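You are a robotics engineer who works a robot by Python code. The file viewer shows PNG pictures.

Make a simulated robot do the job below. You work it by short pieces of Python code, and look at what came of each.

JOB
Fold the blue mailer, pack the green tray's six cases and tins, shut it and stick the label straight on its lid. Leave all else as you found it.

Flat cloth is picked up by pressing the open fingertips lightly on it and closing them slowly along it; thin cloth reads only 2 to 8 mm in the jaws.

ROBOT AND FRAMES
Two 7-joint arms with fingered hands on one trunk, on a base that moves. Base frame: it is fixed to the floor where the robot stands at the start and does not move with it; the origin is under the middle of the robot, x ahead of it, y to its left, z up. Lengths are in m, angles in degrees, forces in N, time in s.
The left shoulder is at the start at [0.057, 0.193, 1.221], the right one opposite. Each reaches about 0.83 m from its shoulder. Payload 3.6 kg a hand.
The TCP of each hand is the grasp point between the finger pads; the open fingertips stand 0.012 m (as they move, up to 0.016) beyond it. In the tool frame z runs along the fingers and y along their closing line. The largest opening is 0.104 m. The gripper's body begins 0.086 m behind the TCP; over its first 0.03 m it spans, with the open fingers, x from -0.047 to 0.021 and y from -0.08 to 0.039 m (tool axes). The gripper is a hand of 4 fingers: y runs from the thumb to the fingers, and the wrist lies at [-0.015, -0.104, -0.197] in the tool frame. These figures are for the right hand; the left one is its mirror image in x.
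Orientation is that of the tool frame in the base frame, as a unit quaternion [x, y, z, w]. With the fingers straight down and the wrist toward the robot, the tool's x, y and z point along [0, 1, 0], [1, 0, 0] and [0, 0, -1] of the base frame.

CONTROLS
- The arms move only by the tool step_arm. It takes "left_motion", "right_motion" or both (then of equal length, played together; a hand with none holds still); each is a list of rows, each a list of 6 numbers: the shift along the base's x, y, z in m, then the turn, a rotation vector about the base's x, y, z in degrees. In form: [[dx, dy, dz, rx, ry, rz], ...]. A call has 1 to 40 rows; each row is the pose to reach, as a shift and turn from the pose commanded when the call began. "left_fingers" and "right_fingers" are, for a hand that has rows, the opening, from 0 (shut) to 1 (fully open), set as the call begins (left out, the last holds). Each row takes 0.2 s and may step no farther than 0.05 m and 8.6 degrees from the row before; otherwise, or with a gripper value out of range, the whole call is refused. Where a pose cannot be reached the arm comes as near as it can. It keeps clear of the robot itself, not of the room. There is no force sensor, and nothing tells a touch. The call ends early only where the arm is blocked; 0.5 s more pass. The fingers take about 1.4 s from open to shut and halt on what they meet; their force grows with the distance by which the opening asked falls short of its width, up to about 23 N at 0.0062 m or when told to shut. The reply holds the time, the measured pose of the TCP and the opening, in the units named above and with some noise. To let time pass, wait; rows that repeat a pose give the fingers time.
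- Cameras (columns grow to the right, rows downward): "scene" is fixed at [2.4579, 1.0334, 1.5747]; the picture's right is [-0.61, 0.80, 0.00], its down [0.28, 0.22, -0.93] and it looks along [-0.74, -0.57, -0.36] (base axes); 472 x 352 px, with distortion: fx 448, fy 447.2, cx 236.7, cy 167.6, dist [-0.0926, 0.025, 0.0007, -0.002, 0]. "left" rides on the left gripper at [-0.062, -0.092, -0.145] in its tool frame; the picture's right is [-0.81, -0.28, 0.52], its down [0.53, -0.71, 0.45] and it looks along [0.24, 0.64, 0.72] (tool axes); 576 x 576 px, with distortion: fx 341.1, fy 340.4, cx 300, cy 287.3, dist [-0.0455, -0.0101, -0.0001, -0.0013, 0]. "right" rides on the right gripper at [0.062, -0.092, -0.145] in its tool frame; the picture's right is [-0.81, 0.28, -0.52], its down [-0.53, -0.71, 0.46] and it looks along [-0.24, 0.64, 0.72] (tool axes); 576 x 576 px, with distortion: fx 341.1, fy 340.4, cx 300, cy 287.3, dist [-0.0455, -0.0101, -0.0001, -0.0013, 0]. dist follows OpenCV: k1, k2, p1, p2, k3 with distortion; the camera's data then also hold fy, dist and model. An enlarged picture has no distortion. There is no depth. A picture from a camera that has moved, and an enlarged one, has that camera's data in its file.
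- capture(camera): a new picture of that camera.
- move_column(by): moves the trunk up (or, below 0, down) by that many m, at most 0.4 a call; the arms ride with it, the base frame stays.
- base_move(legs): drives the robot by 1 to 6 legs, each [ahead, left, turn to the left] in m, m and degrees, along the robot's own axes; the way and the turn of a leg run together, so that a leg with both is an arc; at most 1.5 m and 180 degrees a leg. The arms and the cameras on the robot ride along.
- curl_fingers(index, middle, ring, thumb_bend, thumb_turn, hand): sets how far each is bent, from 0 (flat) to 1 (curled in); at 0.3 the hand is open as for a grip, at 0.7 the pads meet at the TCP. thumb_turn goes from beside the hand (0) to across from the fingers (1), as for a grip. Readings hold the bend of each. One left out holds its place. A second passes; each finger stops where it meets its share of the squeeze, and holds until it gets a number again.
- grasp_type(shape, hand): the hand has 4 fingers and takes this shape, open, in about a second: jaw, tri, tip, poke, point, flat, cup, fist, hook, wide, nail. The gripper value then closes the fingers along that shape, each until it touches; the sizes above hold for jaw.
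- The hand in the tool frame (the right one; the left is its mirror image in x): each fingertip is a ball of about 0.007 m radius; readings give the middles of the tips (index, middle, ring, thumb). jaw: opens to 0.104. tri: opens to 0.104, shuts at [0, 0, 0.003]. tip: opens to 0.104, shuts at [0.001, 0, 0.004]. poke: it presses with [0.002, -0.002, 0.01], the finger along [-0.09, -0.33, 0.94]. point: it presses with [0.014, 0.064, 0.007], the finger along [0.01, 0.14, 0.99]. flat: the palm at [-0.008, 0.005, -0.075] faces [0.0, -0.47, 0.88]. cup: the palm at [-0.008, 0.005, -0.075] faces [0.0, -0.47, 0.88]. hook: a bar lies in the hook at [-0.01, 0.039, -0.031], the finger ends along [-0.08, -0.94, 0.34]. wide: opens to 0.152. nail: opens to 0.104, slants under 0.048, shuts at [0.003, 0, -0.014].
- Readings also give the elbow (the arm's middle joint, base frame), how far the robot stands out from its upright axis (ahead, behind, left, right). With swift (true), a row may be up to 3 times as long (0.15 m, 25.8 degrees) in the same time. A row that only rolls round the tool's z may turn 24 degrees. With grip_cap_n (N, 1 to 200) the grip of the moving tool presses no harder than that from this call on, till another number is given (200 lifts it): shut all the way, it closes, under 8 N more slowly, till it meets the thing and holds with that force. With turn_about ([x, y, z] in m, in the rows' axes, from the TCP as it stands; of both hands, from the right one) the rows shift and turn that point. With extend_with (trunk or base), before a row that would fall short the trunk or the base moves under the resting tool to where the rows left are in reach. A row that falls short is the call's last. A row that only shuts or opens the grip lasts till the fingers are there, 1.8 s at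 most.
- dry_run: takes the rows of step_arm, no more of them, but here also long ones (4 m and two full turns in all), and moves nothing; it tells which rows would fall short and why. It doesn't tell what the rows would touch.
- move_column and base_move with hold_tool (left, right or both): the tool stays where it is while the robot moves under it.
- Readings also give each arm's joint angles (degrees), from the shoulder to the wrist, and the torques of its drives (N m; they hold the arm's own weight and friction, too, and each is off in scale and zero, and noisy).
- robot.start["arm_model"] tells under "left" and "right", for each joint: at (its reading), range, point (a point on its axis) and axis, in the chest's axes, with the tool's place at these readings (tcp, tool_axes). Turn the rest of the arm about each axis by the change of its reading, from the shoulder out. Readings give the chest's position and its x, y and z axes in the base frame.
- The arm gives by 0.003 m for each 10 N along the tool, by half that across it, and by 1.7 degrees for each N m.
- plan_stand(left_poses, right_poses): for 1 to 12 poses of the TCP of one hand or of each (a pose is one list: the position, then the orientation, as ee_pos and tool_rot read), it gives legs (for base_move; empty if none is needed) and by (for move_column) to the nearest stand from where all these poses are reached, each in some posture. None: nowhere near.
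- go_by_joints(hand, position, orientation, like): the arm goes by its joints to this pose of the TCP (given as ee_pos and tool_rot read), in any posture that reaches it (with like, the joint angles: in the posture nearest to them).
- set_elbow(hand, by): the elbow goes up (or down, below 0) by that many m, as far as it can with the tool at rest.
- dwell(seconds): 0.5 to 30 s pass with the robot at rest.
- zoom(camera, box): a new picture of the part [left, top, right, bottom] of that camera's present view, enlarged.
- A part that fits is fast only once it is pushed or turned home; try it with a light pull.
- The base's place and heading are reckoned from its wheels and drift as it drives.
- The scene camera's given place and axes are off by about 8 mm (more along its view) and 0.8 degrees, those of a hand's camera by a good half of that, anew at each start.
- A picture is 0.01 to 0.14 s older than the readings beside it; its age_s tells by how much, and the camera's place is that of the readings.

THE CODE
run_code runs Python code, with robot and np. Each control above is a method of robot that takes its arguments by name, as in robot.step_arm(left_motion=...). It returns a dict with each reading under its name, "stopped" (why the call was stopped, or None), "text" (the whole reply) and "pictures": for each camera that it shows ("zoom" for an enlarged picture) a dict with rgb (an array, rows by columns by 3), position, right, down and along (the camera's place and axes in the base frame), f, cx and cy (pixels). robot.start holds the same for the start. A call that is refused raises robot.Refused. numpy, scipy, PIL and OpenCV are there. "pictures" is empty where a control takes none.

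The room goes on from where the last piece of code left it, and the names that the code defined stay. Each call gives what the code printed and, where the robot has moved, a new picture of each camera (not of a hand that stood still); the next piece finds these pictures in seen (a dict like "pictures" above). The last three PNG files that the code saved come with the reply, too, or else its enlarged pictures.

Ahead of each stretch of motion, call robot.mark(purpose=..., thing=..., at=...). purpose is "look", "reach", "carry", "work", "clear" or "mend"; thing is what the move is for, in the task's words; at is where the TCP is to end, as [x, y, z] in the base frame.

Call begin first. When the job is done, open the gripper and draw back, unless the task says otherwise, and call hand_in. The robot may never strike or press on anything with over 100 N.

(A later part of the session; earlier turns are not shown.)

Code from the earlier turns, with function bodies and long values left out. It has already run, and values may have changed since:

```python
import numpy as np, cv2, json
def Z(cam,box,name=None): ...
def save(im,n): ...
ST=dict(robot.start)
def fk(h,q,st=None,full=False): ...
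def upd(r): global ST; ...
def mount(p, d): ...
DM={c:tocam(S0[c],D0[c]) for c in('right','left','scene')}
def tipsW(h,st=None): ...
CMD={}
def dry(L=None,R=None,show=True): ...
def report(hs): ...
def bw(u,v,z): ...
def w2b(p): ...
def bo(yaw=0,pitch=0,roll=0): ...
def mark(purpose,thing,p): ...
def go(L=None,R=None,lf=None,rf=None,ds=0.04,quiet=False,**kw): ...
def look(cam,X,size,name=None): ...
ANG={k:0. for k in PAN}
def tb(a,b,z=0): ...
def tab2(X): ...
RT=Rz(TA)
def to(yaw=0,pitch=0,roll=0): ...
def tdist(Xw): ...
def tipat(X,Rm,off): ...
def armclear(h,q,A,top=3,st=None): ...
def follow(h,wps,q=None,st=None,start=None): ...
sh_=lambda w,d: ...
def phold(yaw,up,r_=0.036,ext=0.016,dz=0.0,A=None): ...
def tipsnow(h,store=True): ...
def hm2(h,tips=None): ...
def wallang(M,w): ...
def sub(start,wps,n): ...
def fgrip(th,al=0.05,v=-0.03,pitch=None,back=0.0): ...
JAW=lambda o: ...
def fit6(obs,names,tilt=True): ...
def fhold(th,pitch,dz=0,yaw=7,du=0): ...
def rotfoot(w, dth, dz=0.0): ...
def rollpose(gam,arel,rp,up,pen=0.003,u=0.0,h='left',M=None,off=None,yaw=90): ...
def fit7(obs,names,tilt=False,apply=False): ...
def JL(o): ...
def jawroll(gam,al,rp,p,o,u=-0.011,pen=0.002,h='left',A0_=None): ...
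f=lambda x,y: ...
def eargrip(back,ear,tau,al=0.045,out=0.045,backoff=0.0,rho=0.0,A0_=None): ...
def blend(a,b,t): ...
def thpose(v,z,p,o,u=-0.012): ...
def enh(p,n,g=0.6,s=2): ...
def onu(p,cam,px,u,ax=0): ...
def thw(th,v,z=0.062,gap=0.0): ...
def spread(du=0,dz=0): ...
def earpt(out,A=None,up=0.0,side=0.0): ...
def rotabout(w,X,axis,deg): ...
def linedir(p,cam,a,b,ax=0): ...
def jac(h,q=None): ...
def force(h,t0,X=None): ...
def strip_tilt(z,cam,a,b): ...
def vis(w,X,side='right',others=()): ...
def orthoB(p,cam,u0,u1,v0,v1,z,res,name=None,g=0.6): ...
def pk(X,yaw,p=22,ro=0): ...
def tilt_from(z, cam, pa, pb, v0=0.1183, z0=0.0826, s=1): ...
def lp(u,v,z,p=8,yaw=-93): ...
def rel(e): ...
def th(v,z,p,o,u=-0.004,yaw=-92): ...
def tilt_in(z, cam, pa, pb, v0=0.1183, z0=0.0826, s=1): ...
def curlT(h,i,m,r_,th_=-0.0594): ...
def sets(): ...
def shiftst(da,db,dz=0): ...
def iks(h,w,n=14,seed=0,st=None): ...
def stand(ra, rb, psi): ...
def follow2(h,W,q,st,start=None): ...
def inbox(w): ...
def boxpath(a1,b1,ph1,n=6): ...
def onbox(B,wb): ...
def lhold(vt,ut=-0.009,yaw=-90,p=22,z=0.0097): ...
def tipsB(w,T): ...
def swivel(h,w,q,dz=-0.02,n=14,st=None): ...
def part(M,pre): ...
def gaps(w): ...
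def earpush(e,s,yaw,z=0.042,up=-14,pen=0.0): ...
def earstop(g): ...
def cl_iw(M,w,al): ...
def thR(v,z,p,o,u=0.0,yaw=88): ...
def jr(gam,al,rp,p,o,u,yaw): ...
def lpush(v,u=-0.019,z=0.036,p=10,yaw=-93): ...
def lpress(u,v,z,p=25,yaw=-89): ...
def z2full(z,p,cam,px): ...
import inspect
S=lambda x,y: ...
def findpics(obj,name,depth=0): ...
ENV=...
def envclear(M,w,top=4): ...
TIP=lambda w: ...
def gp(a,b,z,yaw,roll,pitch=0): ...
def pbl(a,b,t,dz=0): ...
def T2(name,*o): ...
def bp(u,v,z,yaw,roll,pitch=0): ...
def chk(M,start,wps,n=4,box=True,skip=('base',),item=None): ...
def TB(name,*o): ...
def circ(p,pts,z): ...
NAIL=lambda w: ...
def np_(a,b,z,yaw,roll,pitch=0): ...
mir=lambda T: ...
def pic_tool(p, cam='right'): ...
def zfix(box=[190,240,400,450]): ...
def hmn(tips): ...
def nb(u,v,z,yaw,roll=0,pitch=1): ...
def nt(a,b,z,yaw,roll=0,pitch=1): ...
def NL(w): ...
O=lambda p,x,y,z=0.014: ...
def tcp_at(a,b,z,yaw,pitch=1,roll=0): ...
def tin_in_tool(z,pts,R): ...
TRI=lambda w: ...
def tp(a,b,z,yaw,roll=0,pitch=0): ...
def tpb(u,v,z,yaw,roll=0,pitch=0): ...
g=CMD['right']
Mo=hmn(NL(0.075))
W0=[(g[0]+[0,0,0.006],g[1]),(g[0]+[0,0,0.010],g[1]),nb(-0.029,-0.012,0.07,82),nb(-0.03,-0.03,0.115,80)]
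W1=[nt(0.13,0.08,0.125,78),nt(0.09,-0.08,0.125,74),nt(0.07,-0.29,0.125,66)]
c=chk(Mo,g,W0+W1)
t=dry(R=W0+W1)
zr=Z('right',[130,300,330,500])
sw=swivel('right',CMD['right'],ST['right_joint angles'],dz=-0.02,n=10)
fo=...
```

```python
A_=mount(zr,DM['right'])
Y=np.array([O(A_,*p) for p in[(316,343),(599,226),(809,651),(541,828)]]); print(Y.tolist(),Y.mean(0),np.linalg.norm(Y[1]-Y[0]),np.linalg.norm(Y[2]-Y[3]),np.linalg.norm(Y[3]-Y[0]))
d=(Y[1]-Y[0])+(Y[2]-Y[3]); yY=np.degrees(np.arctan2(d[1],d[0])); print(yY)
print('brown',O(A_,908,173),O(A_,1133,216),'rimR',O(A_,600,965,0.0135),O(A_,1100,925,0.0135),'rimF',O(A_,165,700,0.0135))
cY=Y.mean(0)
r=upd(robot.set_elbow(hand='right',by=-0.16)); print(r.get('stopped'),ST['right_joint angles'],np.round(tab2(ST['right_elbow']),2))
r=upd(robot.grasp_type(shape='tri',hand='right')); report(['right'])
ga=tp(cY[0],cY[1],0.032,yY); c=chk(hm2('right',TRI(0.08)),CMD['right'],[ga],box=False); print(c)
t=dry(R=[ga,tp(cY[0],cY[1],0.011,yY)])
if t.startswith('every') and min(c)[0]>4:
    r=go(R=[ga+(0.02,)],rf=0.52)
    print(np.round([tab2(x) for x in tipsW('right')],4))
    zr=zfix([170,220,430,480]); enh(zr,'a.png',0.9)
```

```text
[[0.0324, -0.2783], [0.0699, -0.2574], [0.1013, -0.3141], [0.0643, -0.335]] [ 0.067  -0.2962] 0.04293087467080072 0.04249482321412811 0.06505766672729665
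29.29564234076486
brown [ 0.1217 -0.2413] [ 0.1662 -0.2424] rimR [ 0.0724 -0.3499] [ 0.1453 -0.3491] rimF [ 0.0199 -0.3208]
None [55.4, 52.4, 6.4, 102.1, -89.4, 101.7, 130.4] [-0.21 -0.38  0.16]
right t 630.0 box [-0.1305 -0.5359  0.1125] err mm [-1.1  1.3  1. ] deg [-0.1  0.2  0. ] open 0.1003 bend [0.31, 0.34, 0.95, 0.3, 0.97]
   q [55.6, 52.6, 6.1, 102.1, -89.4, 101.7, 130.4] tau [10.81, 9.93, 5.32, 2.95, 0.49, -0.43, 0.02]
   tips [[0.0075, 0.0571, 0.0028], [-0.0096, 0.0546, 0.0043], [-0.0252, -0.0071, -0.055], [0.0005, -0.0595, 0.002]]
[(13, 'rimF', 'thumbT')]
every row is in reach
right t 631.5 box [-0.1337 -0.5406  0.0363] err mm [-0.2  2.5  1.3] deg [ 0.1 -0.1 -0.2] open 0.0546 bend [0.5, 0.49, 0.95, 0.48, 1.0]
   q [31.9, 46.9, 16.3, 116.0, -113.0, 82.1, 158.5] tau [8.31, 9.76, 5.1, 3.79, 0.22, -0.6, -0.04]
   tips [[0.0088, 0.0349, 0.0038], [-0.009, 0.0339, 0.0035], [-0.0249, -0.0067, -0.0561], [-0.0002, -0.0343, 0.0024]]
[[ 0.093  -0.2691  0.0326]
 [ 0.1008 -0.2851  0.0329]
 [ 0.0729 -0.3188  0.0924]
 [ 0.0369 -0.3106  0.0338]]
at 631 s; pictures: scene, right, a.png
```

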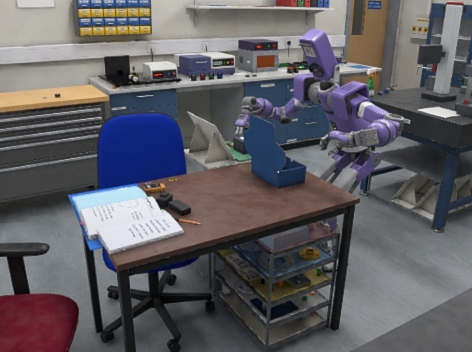

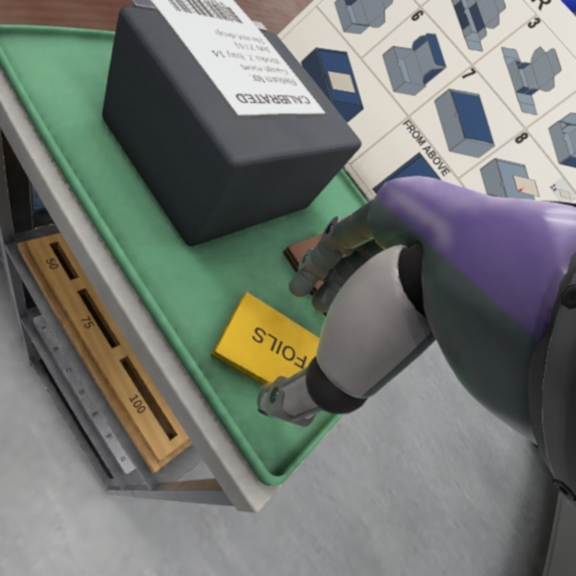

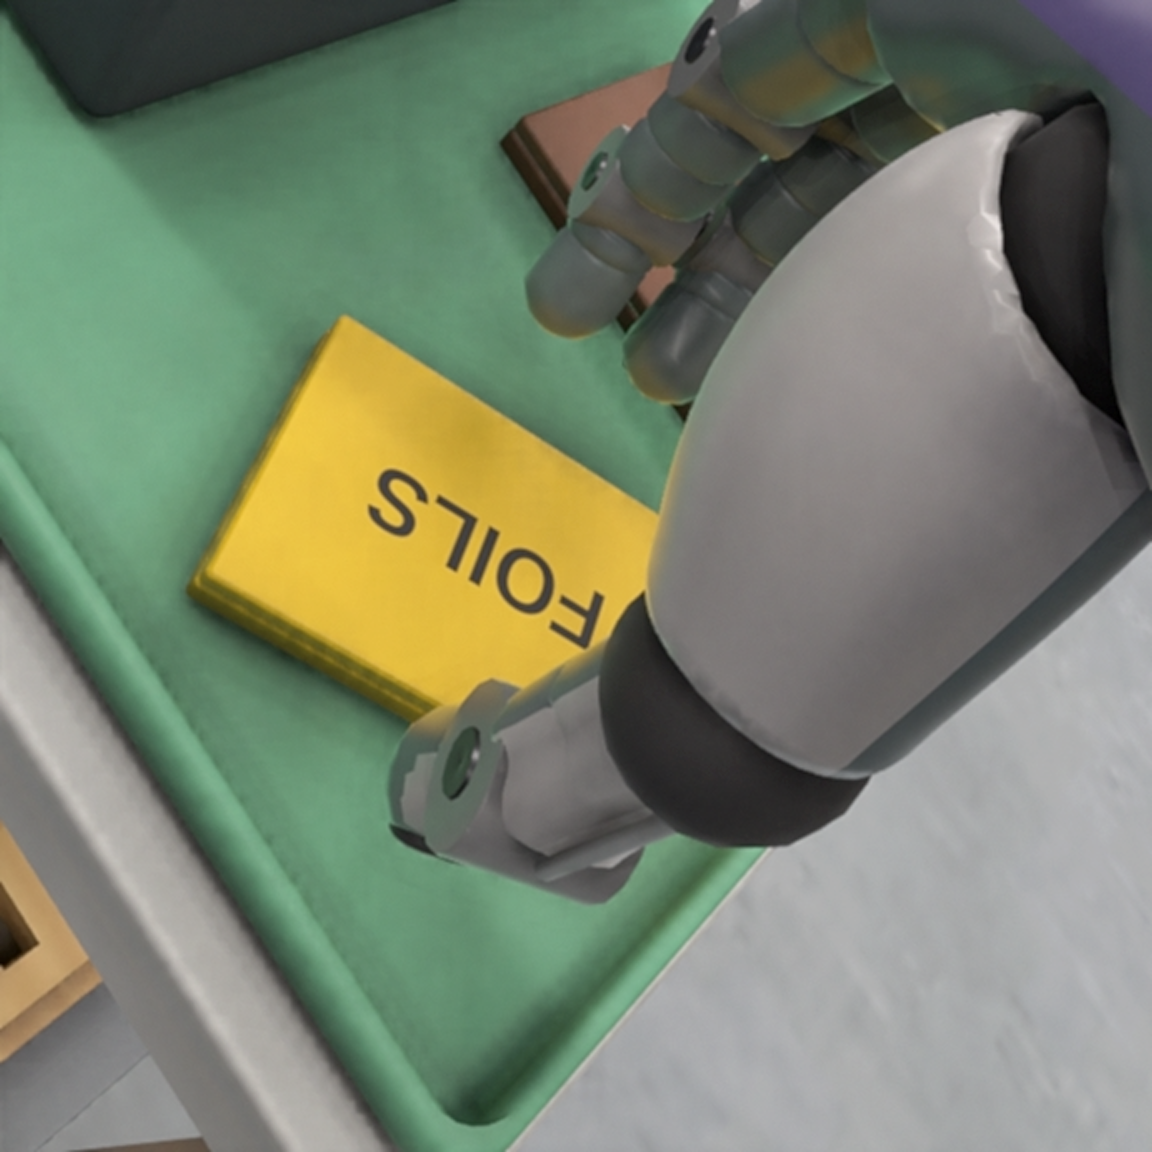

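```python
def grab(dh,cap=5,pitch=0,want=3.0):
    tau0=np.array(ST['right_joint torques']); g0=CMD['right']
    g=(g0[0]+dh,g0[1])
    if pitch: g=rotabout(g,g[0],-g[1][:,0],pitch)
    r=go(R=[g+(0.006,)],quiet=True); F=force('right',tau0); print('down',F,np.round([tab2(x) for x in tipsW('right')[[0,1,3]]],4).tolist())
    extra=float(np.clip((want+F[2])*0.0006,-0.001,0.0018)); gb=(g[0]-[0,0,extra],g[1])
    r=go(R=[gb]*2,rf=0,grip_cap_n=cap); print('shut',force('right',tau0),np.round([tab2(x) for x in tipsW('right')[[0,1,3]]],4).tolist())
    return r
A_=mount(zr,DM['right']); pt,Rt=pic_tool(zr)
p0,p1=O(A_,205,573),O(A_,345,315); print(p0,p1,np.linalg.norm(p1-p0))
n2=np.array([np.cos(np.radians(yY)),np.sin(np.radians(yY))]); c2=(p0+p1)/2+np.array([n2[1],-n2[0]])*0.0326; print(c2)
mid=tab2(pt+Rt@np.array([0,0,0.003])); print(mid)
dh=RT@np.array([c2[0]-mid[0],c2[1]-mid[1],0.0115-np.mean([mid[2],0.033])]); print(RT.T@dh)
if np.linalg.norm(dh[:2])<0.005:
    r=grab(dh,pitch=1)
    za=zfix(); enh(za,'a.png',0.9)
```

```text
[ 0.0315 -0.2769] [ 0.0697 -0.2561] 0.04349574691852066
[ 0.0666 -0.2949]
[ 0.0667 -0.2938  0.0329]
[-0.0001 -0.0011 -0.0214]
down [-0.3 -0.1 -7.6] [[0.0919, -0.2714, 0.0137], [0.1, -0.2877, 0.0138], [0.0362, -0.3133, 0.0143]]
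right t 633.5 box [-0.1338 -0.5443  0.0157] err mm [-0.1 -0.1  1.1] deg [-0.2  0.2 -0. ] open 0.0411 bend [0.56, 0.56, 0.95, 0.52, 1.0]
   q [30.1, 45.4, 16.1, 114.4, -113.9, 79.5, 155.6] tau [6.14, 7.91, 3.36, 3.15, -0.13, -0.63, -0.04]
   tips [[0.0087, 0.0236, 0.0044], [-0.0091, 0.0243, 0.0038], [-0.0246, -0.0071, -0.055], [0.0001, -0.0335, 0.003]]
shut [ 2.   1.9 -6.6] [[0.0831, -0.2783, 0.0116], [0.0924, -0.2935, 0.0122], [0.0375, -0.3137, 0.0123]]
at 633 s; pictures: scene, right, a.png
```

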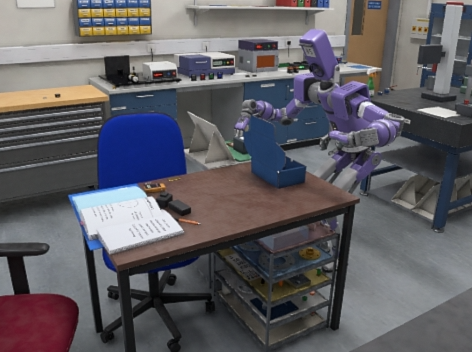

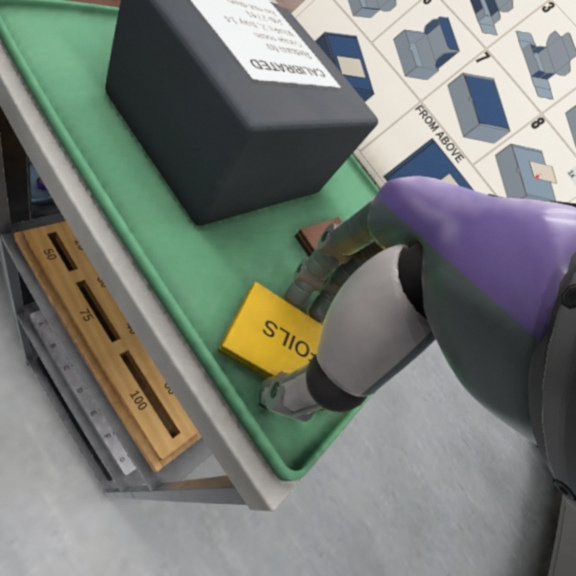

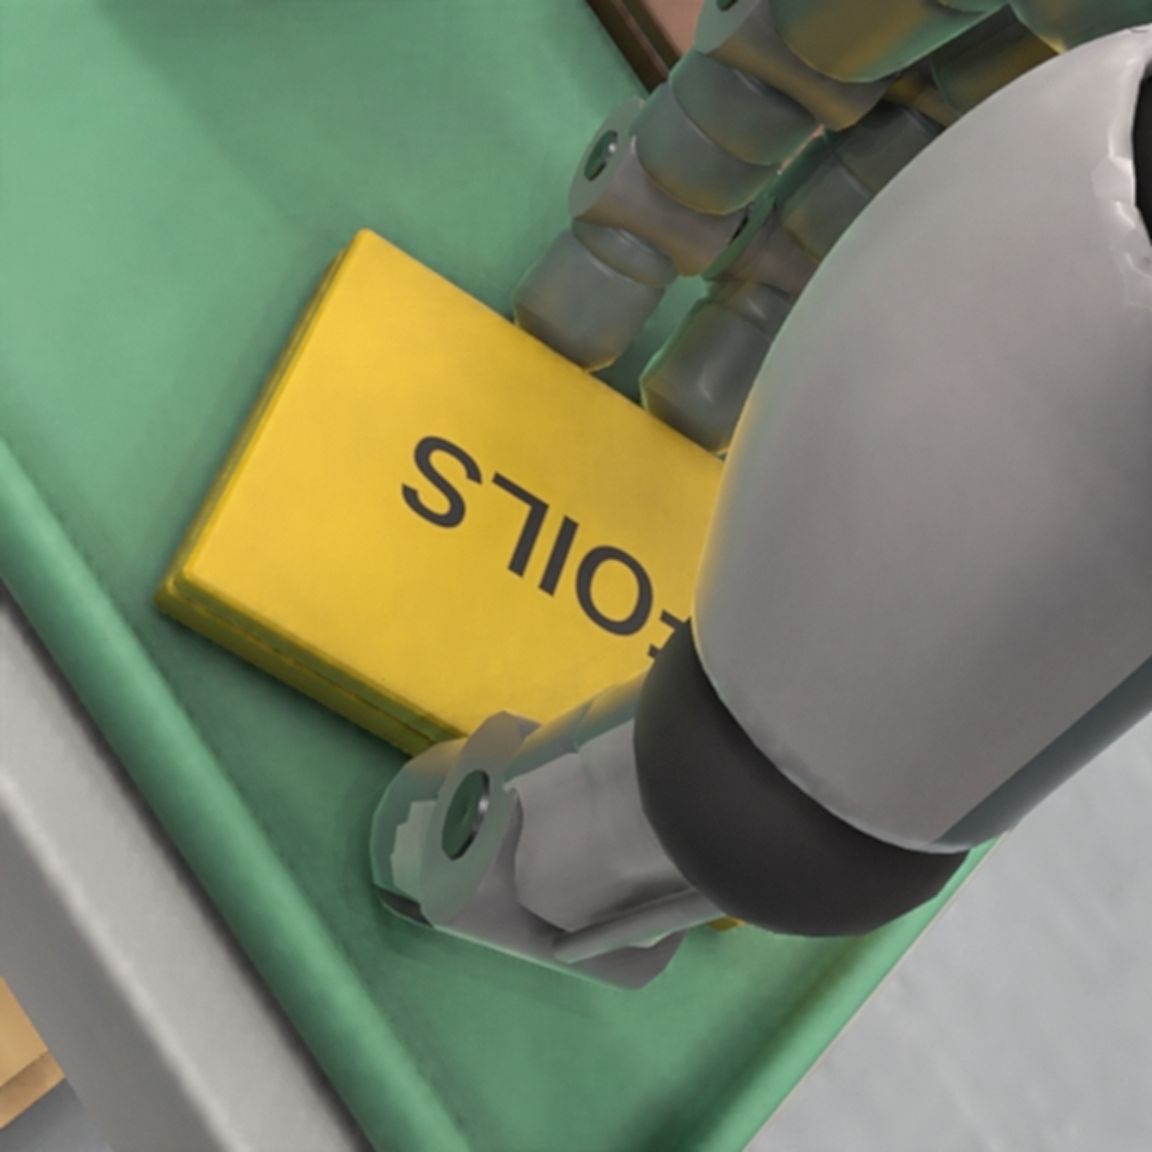

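```python
g=CMD['right']; w0=(g[0]+[0,0,0.0025],g[1]); w1=(g[0]+[0,0,0.026],g[1])
mark('carry','yellow case',bw(-0.006,-0.02,0.02))
r=go(R=[w0,w0,w0],quiet=True); print(ST['right_opening'],ST['right_fingertips'],np.round([tab2(x) for x in tipsW('right')[[0,1,3]]],4).tolist())
za=zfix()
if ST['right_fingertips'][0][1]-ST['right_fingertips'][3][1]<0.0565:
    r=go(R=[w1+(0.008,)])
zb_=zfix(); save(np.hstack([za['rgb'],zb_['rgb']]),'a.png')
```

```text
0.0373 [[0.0087, 0.0235, 0.0044], [-0.0089, 0.023, 0.0046], [-0.0248, -0.0074, -0.0621], [0.0004, -0.0316, 0.0027]] [[0.0838, -0.2767, 0.0133], [0.092, -0.2923, 0.0131], [0.0398, -0.3109, 0.0141]]
right t 635.6 box [-0.133  -0.5432  0.0417] err mm [0.7 1.1 1.1] deg [-0.1 -0.  -0. ] open 0.0373 bend [0.58, 0.58, 1.0, 0.53, 1.0]
   q [31.8, 47.0, 17.1, 116.0, -112.1, 81.8, 158.0] tau [8.36, 9.82, 5.29, 3.7, 0.25, -0.64, 0.03]
   tips [[0.0087, 0.0235, 0.0044], [-0.0089, 0.023, 0.0046], [-0.0248, -0.0046, -0.0635], [0.0004, -0.0316, 0.0027]]
at 636 s; pictures: scene, right, a.png
```

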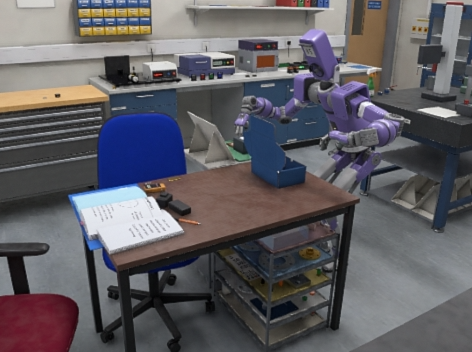

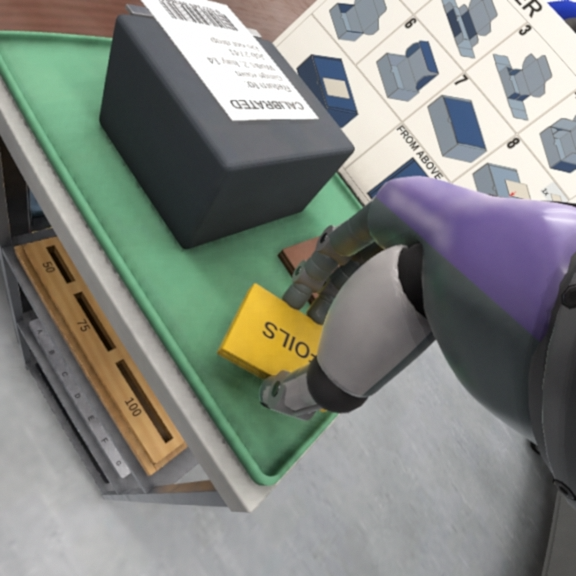

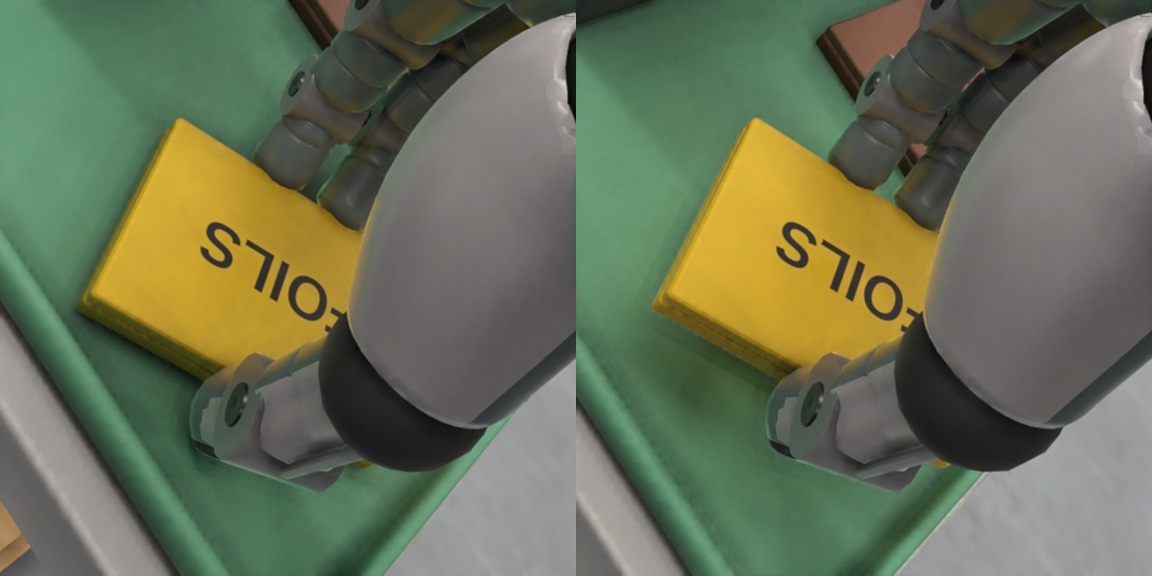

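```python
ENV.update(rimR=([0.016,-0.352,0],[0.257,-0.347,0.0135]))
M=hm2('right',TRI(0.058)); g=CMD['right']
W=[tp(0.07,-0.29,0.085,42),tp(0.08,-0.25,0.112,52),tp(0.12,-0.05,0.115,72),tpb(-0.02,-0.12,0.112,80),tpb(-0.007,-0.02,0.10,82),tpb(-0.007,-0.018,0.035,82),tpb(-0.007,-0.018,0.0185,82)]
c=chk(M,g,W); print(c)
for q,e_,a_ in follow('right',W): print(np.round(q).astype(int).tolist(),round(e_,1),armclear('right',q,ANG,1)[0],np.round(tab2(fk('right',q,None,full=True)[2][3]),2))
t=dry(R=W)
```

```text
[(33, 'rimF', 'thumbT'), (24, 'disp', 'indexT'), (24, 'label', 'indexT'), (22.5, 'stR', 'indexT'), (14.9, 'stR', 'thumbT'), (38.1, 'iwR', 'thumb3'), (38.0, 'iwR', 'thumb3')]
[42, 52, 13, 113, -101, 89, 151] 0.0 [(470, 'front', 10)] [-0.25 -0.38  0.15]
[54, 52, 4, 113, -97, 94, 150] 0.0 [(451, 'dfR', 9)] [-0.21 -0.38  0.16]
[77, 28, -25, 111, -107, 98, 156] 0.0 [(264, 'dfR', 9)] [-0.09 -0.28  0.14]
[90, 3, -41, 85, -117, 92, 152] 0.0 [(119, 'dfR', 9)] [-0.02 -0.15  0.17]
[95, -11, -46, 66, -122, 84, 149] 0.0 [(65, 'tuck', 9)] [-0.01 -0.07  0.2 ]
[90, -11, -48, 63, -124, 77, 144] 0.0 [(54, 'dfR', 9)] [-0.02 -0.07  0.17]
[88, -11, -49, 61, -124, 76, 143] 0.0 [(52, 'dfR', 9)] [-0.03 -0.07  0.17]
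every row is in reach
at 636 s; pictures: scene
```

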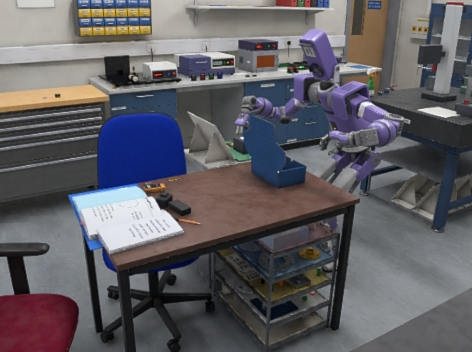

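```python
def armenv(h,q):
    P_=fk(h,q,None,full=True)[2]; X=np.r_[P_[3]+(P_[5]-P_[3])*np.linspace(0,1,10)[:,None],P_[1]+(P_[3]-P_[1])*np.linspace(0,1,8)[:,None]]
    M_=(['arm%d'%i for i in range(18)],X,np.full(18,0.06)); o=envclear(M_,(np.zeros(3),np.eye(3)),1)[0]
    d=tdist(X)-0.06; return min(o,(int(d.min()*1000),'table','arm%d'%np.argmin(d)))
def full(h,M,W,show=True,A=None):
    c=chk(M,CMD[h],W); fo=follow(h,W); worst=min(c)[0]
    for ci,(q,e_,a_) in zip(c,fo):
        a1=armclear(h,q,A or ANG,1)[0][0]; a2=armenv(h,q); worst=min(worst,a1[0],a2[0],100 if e_<2 else -1)
        if show: print(ci,a1,a2,np.round(q).astype(int).tolist(),round(e_,1))
    return worst
if full('right',M,W)>8:
    mark('carry','yellow case',W[-1][0])
    r=go(R=[W[0]+(0.02,)]+[w+(0.03,) for w in W[1:-1]]+[W[-1]+(0.007,)])
    print(np.round(w2b(tipsW('right')[[0,1,3]]),4))
    zl=look('left',bw(0.0,-0.03,0.05),240); enh(zl,'b.png',0.7)
```

```text
(33, 'rimF', 'thumbT') (470, 'front', 10) (187, 'rimF', 'arm5') [42, 52, 13, 113, -101, 89, 151] 0.0
(24, 'disp', 'indexT') (451, 'dfR', 9) (185, 'rimF', 'arm4') [54, 52, 4, 113, -97, 94, 150] 0.0
(24, 'label', 'indexT') (264, 'dfR', 9) (86, 'disp', 'arm3') [77, 28, -25, 111, -107, 98, 156] 0.0
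(22.5, 'stR', 'indexT') (119, 'dfR', 9) (57, 'disp', 'arm0') [90, 3, -41, 85, -117, 92, 152] 0.0
(14.9, 'stR', 'thumbT') (65, 'tuck', 9) (81, 'disp', 'arm0') [95, -11, -46, 66, -122, 84, 149] 0.0
(38.1, 'iwR', 'thumb3') (54, 'dfR', 9) (66, 'label', 'arm1') [90, -11, -48, 63, -124, 77, 144] 0.0
(38.0, 'iwR', 'thumb3') (52, 'dfR', 9) (61, 'label', 'arm2') [88, -11, -49, 61, -124, 76, 143] 0.0
right t 641.8 box [-0.0053 -0.0177  0.0237] err mm [1.7 0.3 2.2] deg [ 0.1  0.  -0.3] open 0.0373 bend [0.58, 0.58, 1.0, 0.54, 1.0]
   q [103.7, -3.0, -77.8, 61.6, -96.8, 58.2, 150.0] tau [14.97, -2.11, 4.26, 1.49, -0.05, 0.09, -0.09]
   tips [[0.0093, 0.0224, 0.0033], [-0.0089, 0.023, 0.0046], [-0.0248, -0.0046, -0.0635], [0.0004, -0.0316, 0.0027]]
[[-0.0113  0.0058  0.0204]
 [ 0.0068  0.0038  0.0191]
 [-0.0102 -0.0489  0.0209]]
at 642 s; pictures: scene, right, b.png
```

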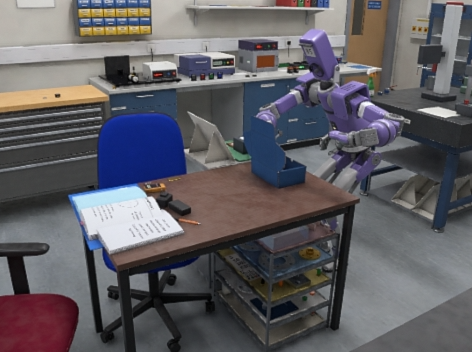

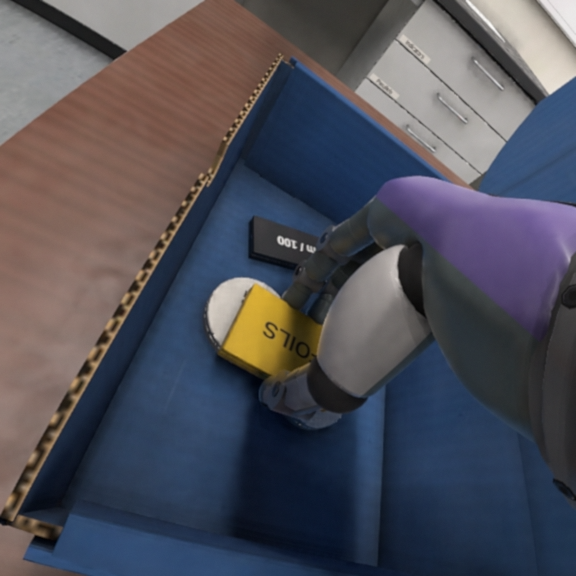

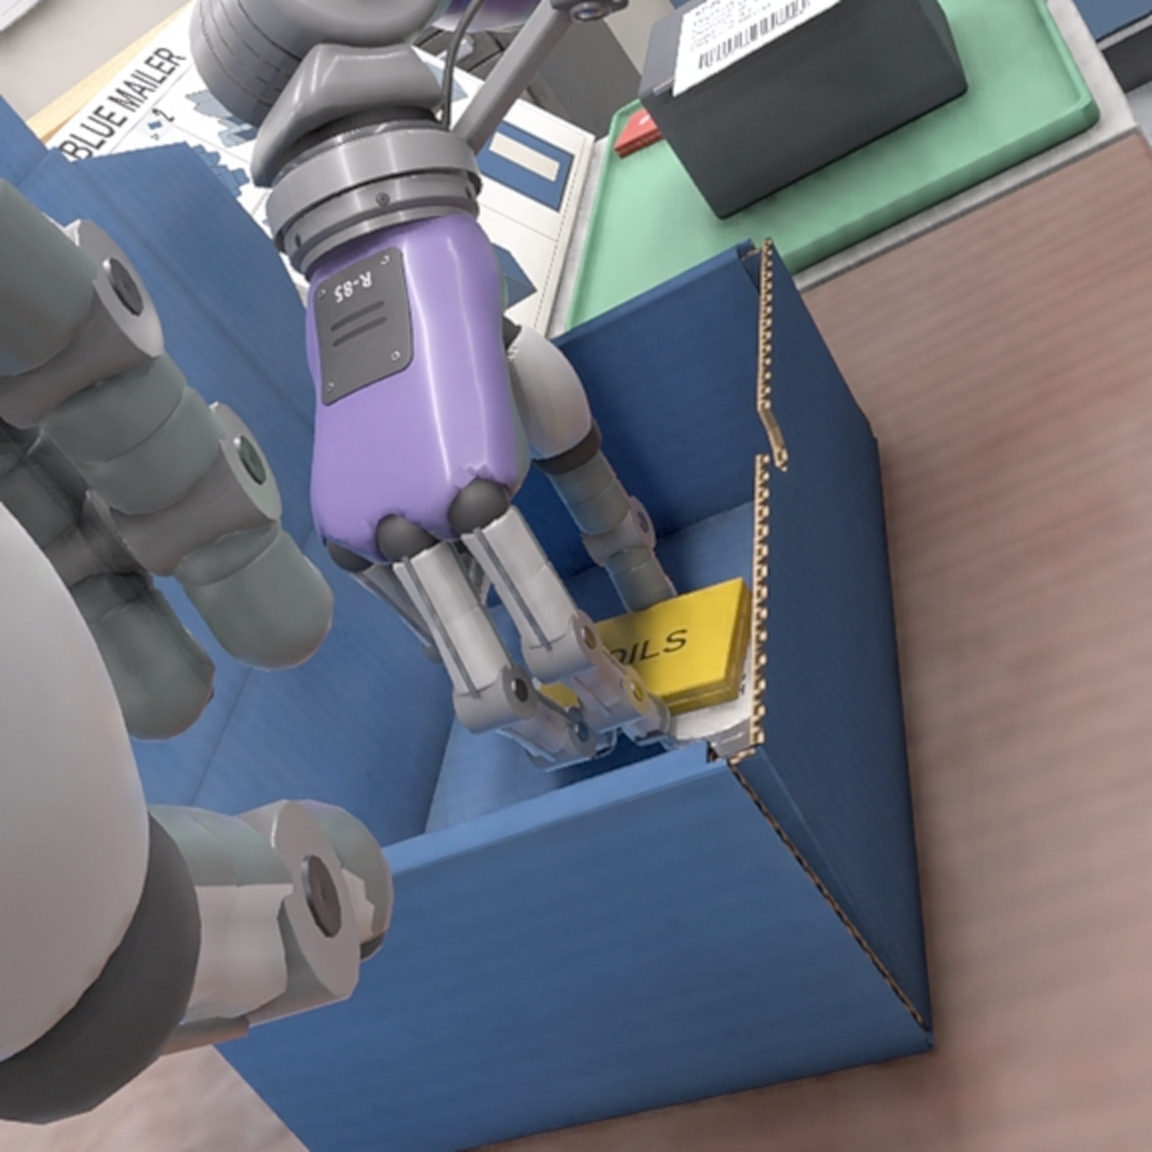

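```python
g=CMD['right']; Mo=hm2('right',TRI(0.058)); cR=np.array([0.2118,-0.2907])
W0=[(g[0]+[0,0,0.003],g[1]),(g[0]+[0,0,0.006],g[1]),tpb(-0.009,-0.02,0.07,82),tpb(-0.012,-0.04,0.112,82)]
W1=[tp(0.175,0.07,0.118,82),tp(0.2,-0.1,0.118,80),tp(0.21,-0.27,0.10,78),tp(cR[0],cR[1],0.033,78,0,1)]
if full('right',Mo,W0+W1)>8 and dry(R=W0+W1+[tp(cR[0],cR[1],0.011,78,0,1)]).startswith('every'):
    mark('clear','yellow case',W0[-1][0])
    r=go(R=W0[:2]+[W0[2]+(0.025,),W0[3]],rf=0.5,quiet=True)
    mark('reach','red case',tb(cR[0],cR[1],0.016))
    r=go(R=W1[:-1]+[W1[-1]+(0.02,)])
    print(np.round([tab2(x) for x in tipsW('right')[[0,1,3]]],4))
    zr=zfix([170,220,430,480]); enh(zr,'a.png',0.9)
    zl=look('left',bw(0.0,-0.03,0.05),240); enh(zl,'b.png',0.7)
```

```text
(38.0, 'iwR', 'thumb3') (53, 'dfR', 9) (88, 'label', 'arm2') [104, -3, -78, 62, -97, 59, 150] 0.0
(38.0, 'iwR', 'thumb3') (53, 'dfR', 9) (89, 'label', 'arm2') [104, -3, -78, 62, -96, 59, 150] 0.0
(37.6, 'iwR', 'thumb3') (63, 'tuck', 9) (114, 'label', 'arm2') [108, -2, -76, 66, -95, 62, 154] 0.0
(34.9, 'iwR', 'thumb6') (77, 'tuck', 9) (132, 'disp', 'arm0') [112, 2, -74, 72, -93, 66, 157] 0.0
(21.0, 'stR', 'thumbT') (145, 'dfR', 9) (133, 'disp', 'arm1') [109, 24, -70, 88, -88, 70, 152] 0.0
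(36, 'disp', 'thumbT') (265, 'dfR', 9) (154, 'easel', 'arm9') [107, 41, -63, 82, -78, 77, 132] 0.0
(31, 'disp', 'thumbT') (416, 'dfR', 9) (145, 'easel', 'arm9') [106, 48, -60, 59, -73, 87, 106] 0.0
(20, 'rimB', 'middleT') (430, 'dfR', 8) (120, 'easel', 'arm9') [101, 46, -60, 49, -72, 85, 95] 0.0
every row is in reach
right t 647.4 box [ 0.0139 -0.5401  0.0361] err mm [2.5 0.8 0.1] deg [-0.1  0.2 -0.1] open 0.0524 bend [0.5, 0.5, 0.95, 0.51, 1.0]
   q [104.5, 46.4, -68.6, 48.6, -66.7, 82.2, 93.9] tau [17.56, 3.01, 5.34, 1.76, 0.52, -0.02, 0.05]
   tips [[0.0088, 0.0337, 0.0033], [-0.0091, 0.0329, 0.0038], [-0.0249, -0.0074, -0.0552], [0.0004, -0.0337, 0.0032]]
[[ 0.2128 -0.255   0.0334]
 [ 0.2301 -0.2595  0.0328]
 [ 0.2068 -0.3227  0.0324]]
at 647 s; pictures: scene, right, a.png, b.png
```

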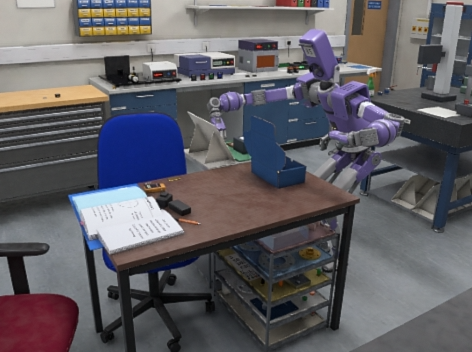

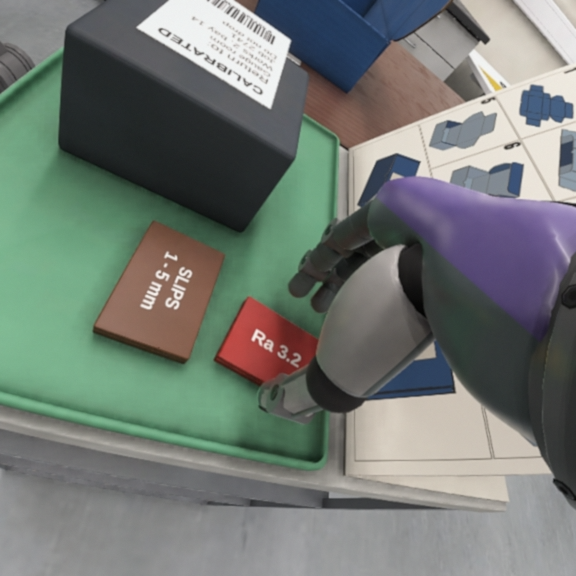

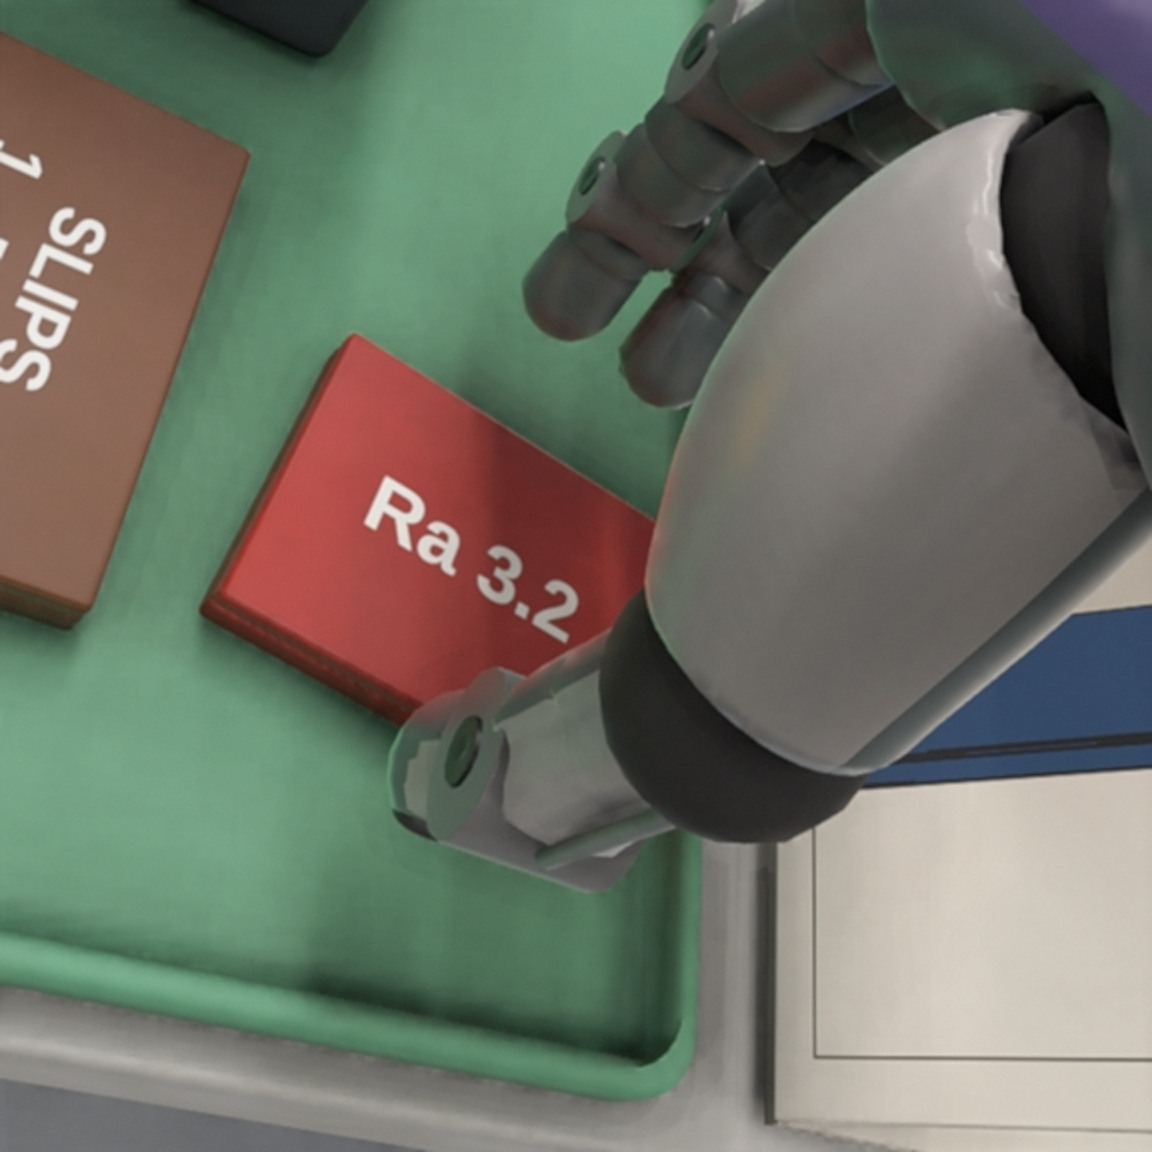

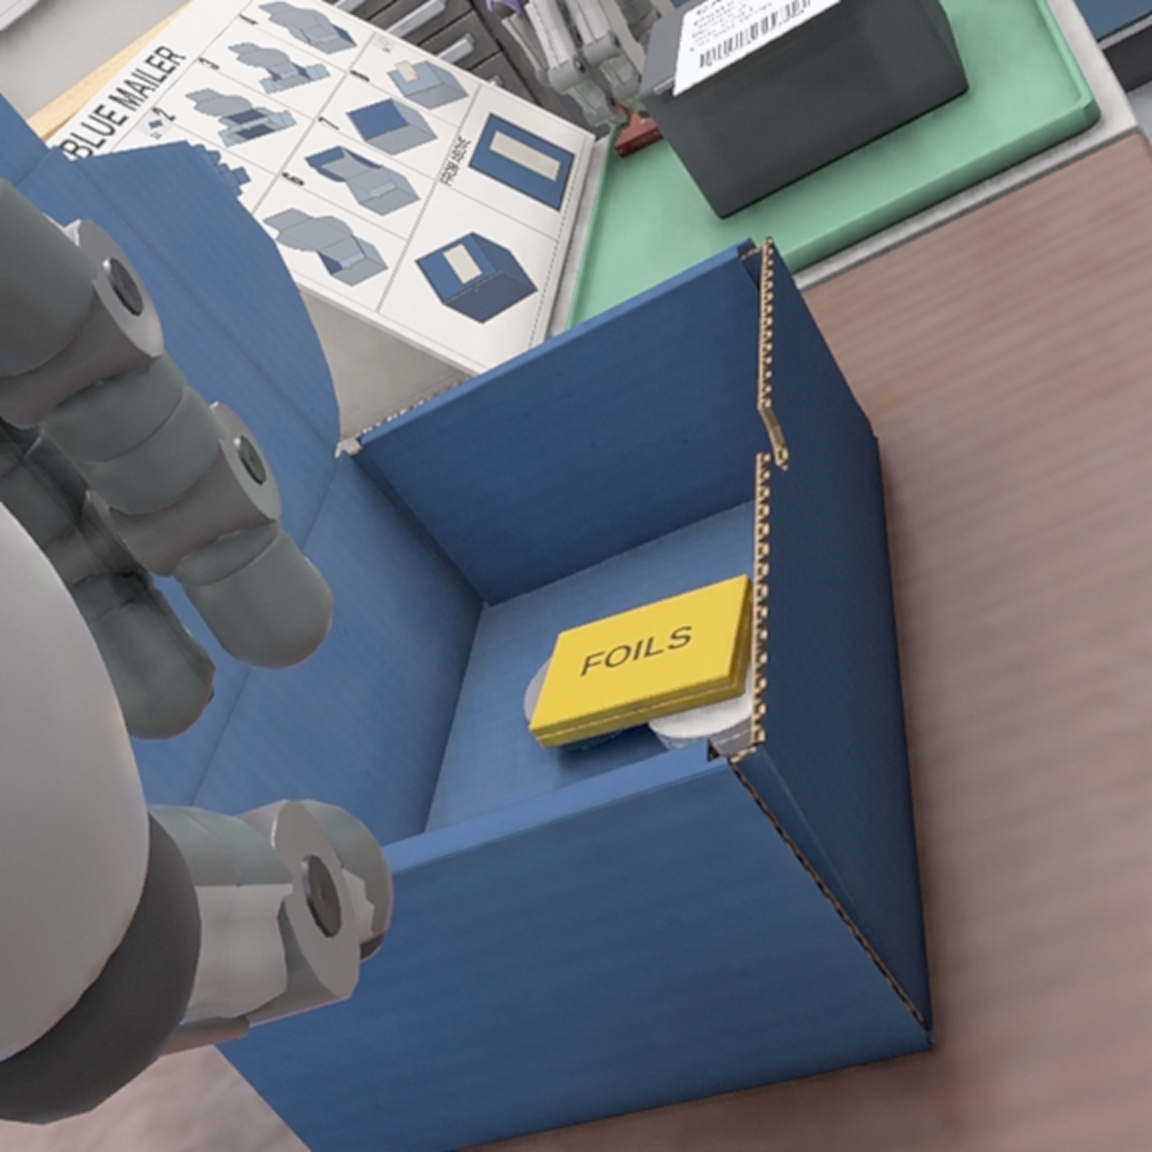

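```python
def grab(dh,cap=5,pitch=0,want=2.5):
    tau0=np.array(ST['right_joint torques']); g0=CMD['right']
    g=(g0[0]+dh,g0[1])
    if pitch: g=rotabout(g,g[0],-g[1][:,0],pitch)
    r=go(R=[g+(0.006,)],quiet=True); F=force('right',tau0); print('down',F,np.round([tab2(x) for x in tipsW('right')[[0,1,3]]],4).tolist())
    extra=float(np.clip((want+F[2])*0.0006,-0.002,0.0018)); gb=(g[0]-[0,0,extra],g[1])
    r=go(R=[gb]*3,rf=0,grip_cap_n=cap); print('shut',force('right',tau0),np.round([tab2(x) for x in tipsW('right')[[0,1,3]]],4).tolist())
    return r
A_=mount(zr,DM['right']); pt,Rt=pic_tool(zr); BRN=robot.capture(camera='right')['pictures']['right']
p0,p1=O(A_,215,597),O(A_,355,333); print(p0,p1,np.linalg.norm(p1-p0))
n2=np.array([np.cos(np.radians(78)),np.sin(np.radians(78))]); c2=(p0+p1)/2+np.array([n2[1],-n2[0]])*0.0285; print(c2)
mid=tab2(pt+Rt@np.array([0,0,0.003])); print(mid)
dh=RT@np.array([c2[0]-mid[0],c2[1]-mid[1],0.013-np.mean([mid[2],0.033])]); print(RT.T@dh)
if np.linalg.norm(dh[:2])<0.005:
    r=grab(dh); za=zfix(); T_=ST['right_fingertips']
    if (T_[0][1]+T_[1][1])/2-T_[3][1]<0.0555:
        mark('carry','red case',bw(-0.006,-0.02,0.03))
        g=CMD['right']; r=go(R=[(g[0]+[0,0,0.002],g[1]),(g[0]+[0,0,0.026],g[1],0.008)])
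    zb_=zfix(); save(np.hstack([za['rgb'],zb_['rgb']]),'a.png')
```

```text
[ 0.1802 -0.3065] [ 0.1898 -0.2635] 0.04405859734489965
[ 0.2129 -0.2909]
[ 0.2146 -0.2889  0.0326]
[-0.0017 -0.002  -0.0198]
down [ 0.  -0.1 -1.8] [[0.2098, -0.2574, 0.0141], [0.2271, -0.262, 0.0136], [0.2038, -0.3251, 0.0134]]
right t 650.5 box [ 0.0108 -0.5429  0.0168] err mm [ 1.1 -0.   1. ] deg [-0.6  0.1 -0.1] open 0.0389 bend [0.57, 0.57, 1.0, 0.53, 1.0]
   q [102.9, 45.6, -68.8, 46.6, -66.9, 81.0, 91.7] tau [15.48, 2.47, 4.48, 1.5, 0.54, -0.14, -0.05]
   tips [[0.0098, 0.0244, 0.0043], [-0.0084, 0.024, 0.0043], [-0.0249, -0.0076, -0.062], [0.0001, -0.0308, 0.003]]
shut [ 0.3  0.6 -4. ] [[0.2067, -0.2668, 0.0127], [0.2245, -0.271, 0.0127], [0.2046, -0.3228, 0.0136]]
right t 651.7 box [ 0.0098 -0.5422  0.0431] err mm [0.2 0.7 1.3] deg [-0.2  0.2  0. ] open 0.0377 bend [0.56, 0.57, 1.0, 0.54, 1.0]
   q [104.8, 47.4, -68.3, 50.0, -66.8, 82.5, 94.7] tau [17.88, 2.72, 5.74, 1.15, 0.65, 0.09, 0.05]
   tips [[0.0092, 0.0253, 0.0039], [-0.0084, 0.024, 0.0043], [-0.0251, -0.0049, -0.0641], [0.001, -0.0324, 0.003]]
at 652 s; pictures: scene, right, a.png
```

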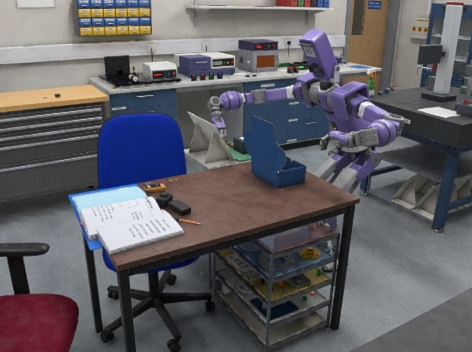

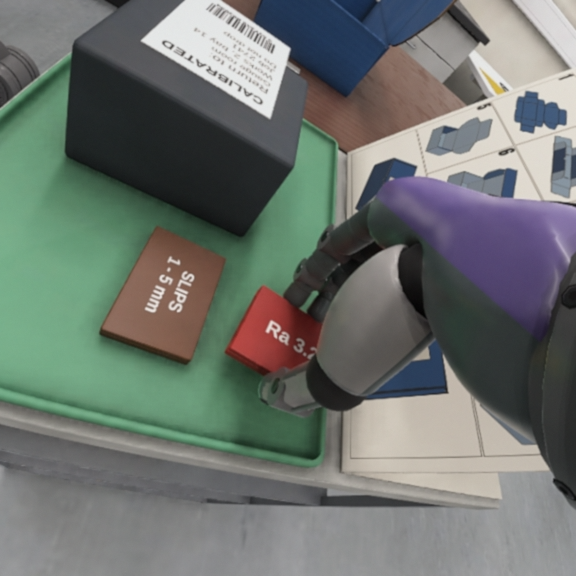

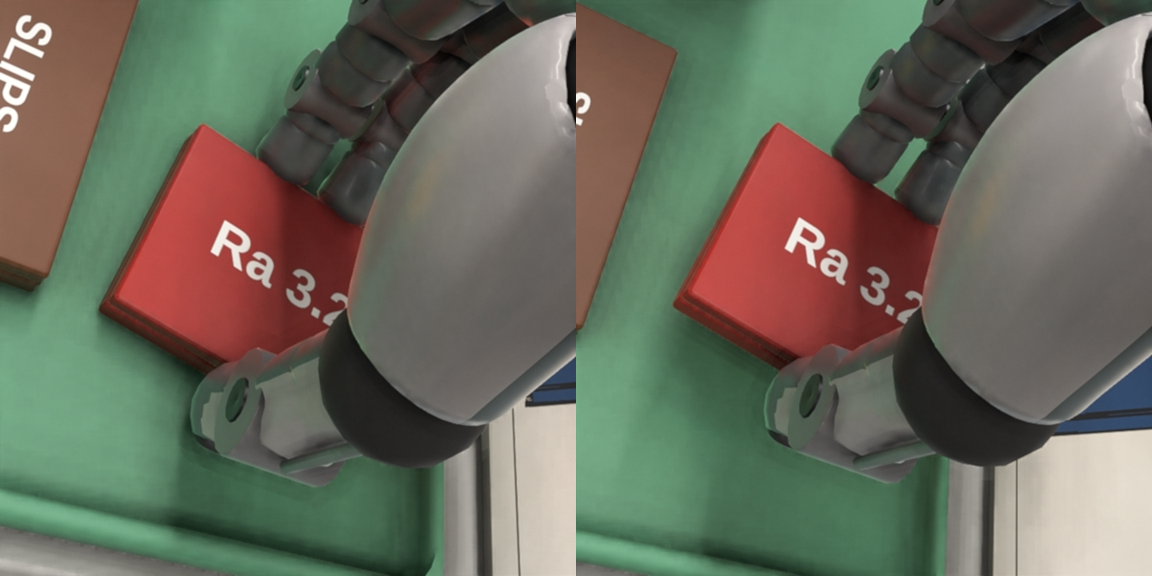

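```python
W=[tp(0.217,-0.27,0.05,86,0,1),tp(0.218,-0.1,0.06,88,0,1),tp(0.2,0.0,0.085,86,0,1),tpb(-0.015,-0.17,0.112,83,0,1),tpb(-0.012,-0.1,0.112,82,0,1),tpb(-0.007,-0.02,0.10,82,0,1),tpb(-0.007,-0.018,0.045,82,0,1),tpb(-0.007,-0.018,0.0275,82,0,1)]
if full('right',M,W)>8 and dry(R=W).startswith('every'):
    mark('carry','red case',W[-1][0])
    r=go(R=[W[0]+(0.02,)]+[w+(0.03,) for w in W[1:-1]]+[W[-1]+(0.007,)])
    print(np.round(w2b(tipsW('right')[[0,1,3]]),4))
    zl=look('left',bw(0.0,-0.03,0.05),240); enh(zl,'b.png',0.7)
A_=mount(BRN,DM['right']); Bn=np.array([O(A_,2*x,2*y) for x,y in[(154,221),(224,252),(189,358),(94,324)]]); print(Bn.tolist(),Bn.mean(0))
```

```text
(28, 'disp', 'index5') (408, 'dfR', 8) (103, 'easel', 'arm9') [108, 42, -69, 46, -67, 88, 89] 0.0
(26, 'disp', 'index7') (243, 'dfR', 9) (97, 'easel', 'arm9') [107, 36, -72, 69, -71, 75, 114] 0.0
(24, 'disp', 'thumb6') (165, 'dfR', 9) (128, 'easel', 'arm9') [109, 31, -74, 80, -77, 68, 133] 0.0
(24.9, 'stR', 'indexT') (133, 'dfR', 9) (145, 'disp', 'arm1') [113, 24, -76, 86, -82, 65, 148] 0.0
(20.3, 'stR', 'indexT') (106, 'dfR', 9) (145, 'disp', 'arm0') [114, 14, -78, 80, -86, 62, 154] 0.0
(15.8, 'stR', 'thumbT') (66, 'tuck', 9) (143, 'disp', 'arm0') [114, 0, -80, 67, -88, 60, 155] 0.0
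(38.3, 'iwR', 'thumb5') (57, 'dfR', 9) (109, 'label', 'arm2') [109, -1, -83, 64, -90, 56, 152] 0.0
(37.1, 'iwR', 'thumb3') (54, 'dfR', 9) (99, 'label', 'arm2') [108, -2, -83, 63, -90, 54, 150] 0.0
every row is in reach
right t 657.3 box [-0.0066 -0.0151  0.032 ] err mm [0.4 2.9 1.5] deg [ 0.3 -0.1 -0.1] open 0.0385 bend [0.57, 0.57, 1.0, 0.54, 1.0]
   q [107.4, -1.8, -83.2, 62.7, -90.3, 54.2, 150.1] tau [16.59, -2.37, 5.1, 2.04, 0.16, -0.36, 0.04]
   tips [[0.0089, 0.0237, 0.0037], [-0.0086, 0.0237, 0.0045], [-0.0251, -0.0049, -0.0641], [-0.0005, -0.0307, 0.0022]]
[[-0.0121  0.0097  0.0288]
 [ 0.0053  0.0073  0.028 ]
 [-0.0104 -0.0455  0.0291]]
[[0.1239, -0.2404], [0.1674, -0.24], [0.1664, -0.3116], [0.121, -0.3102]] [ 0.1447 -0.2756]
at 657 s; pictures: scene, right, b.png
```

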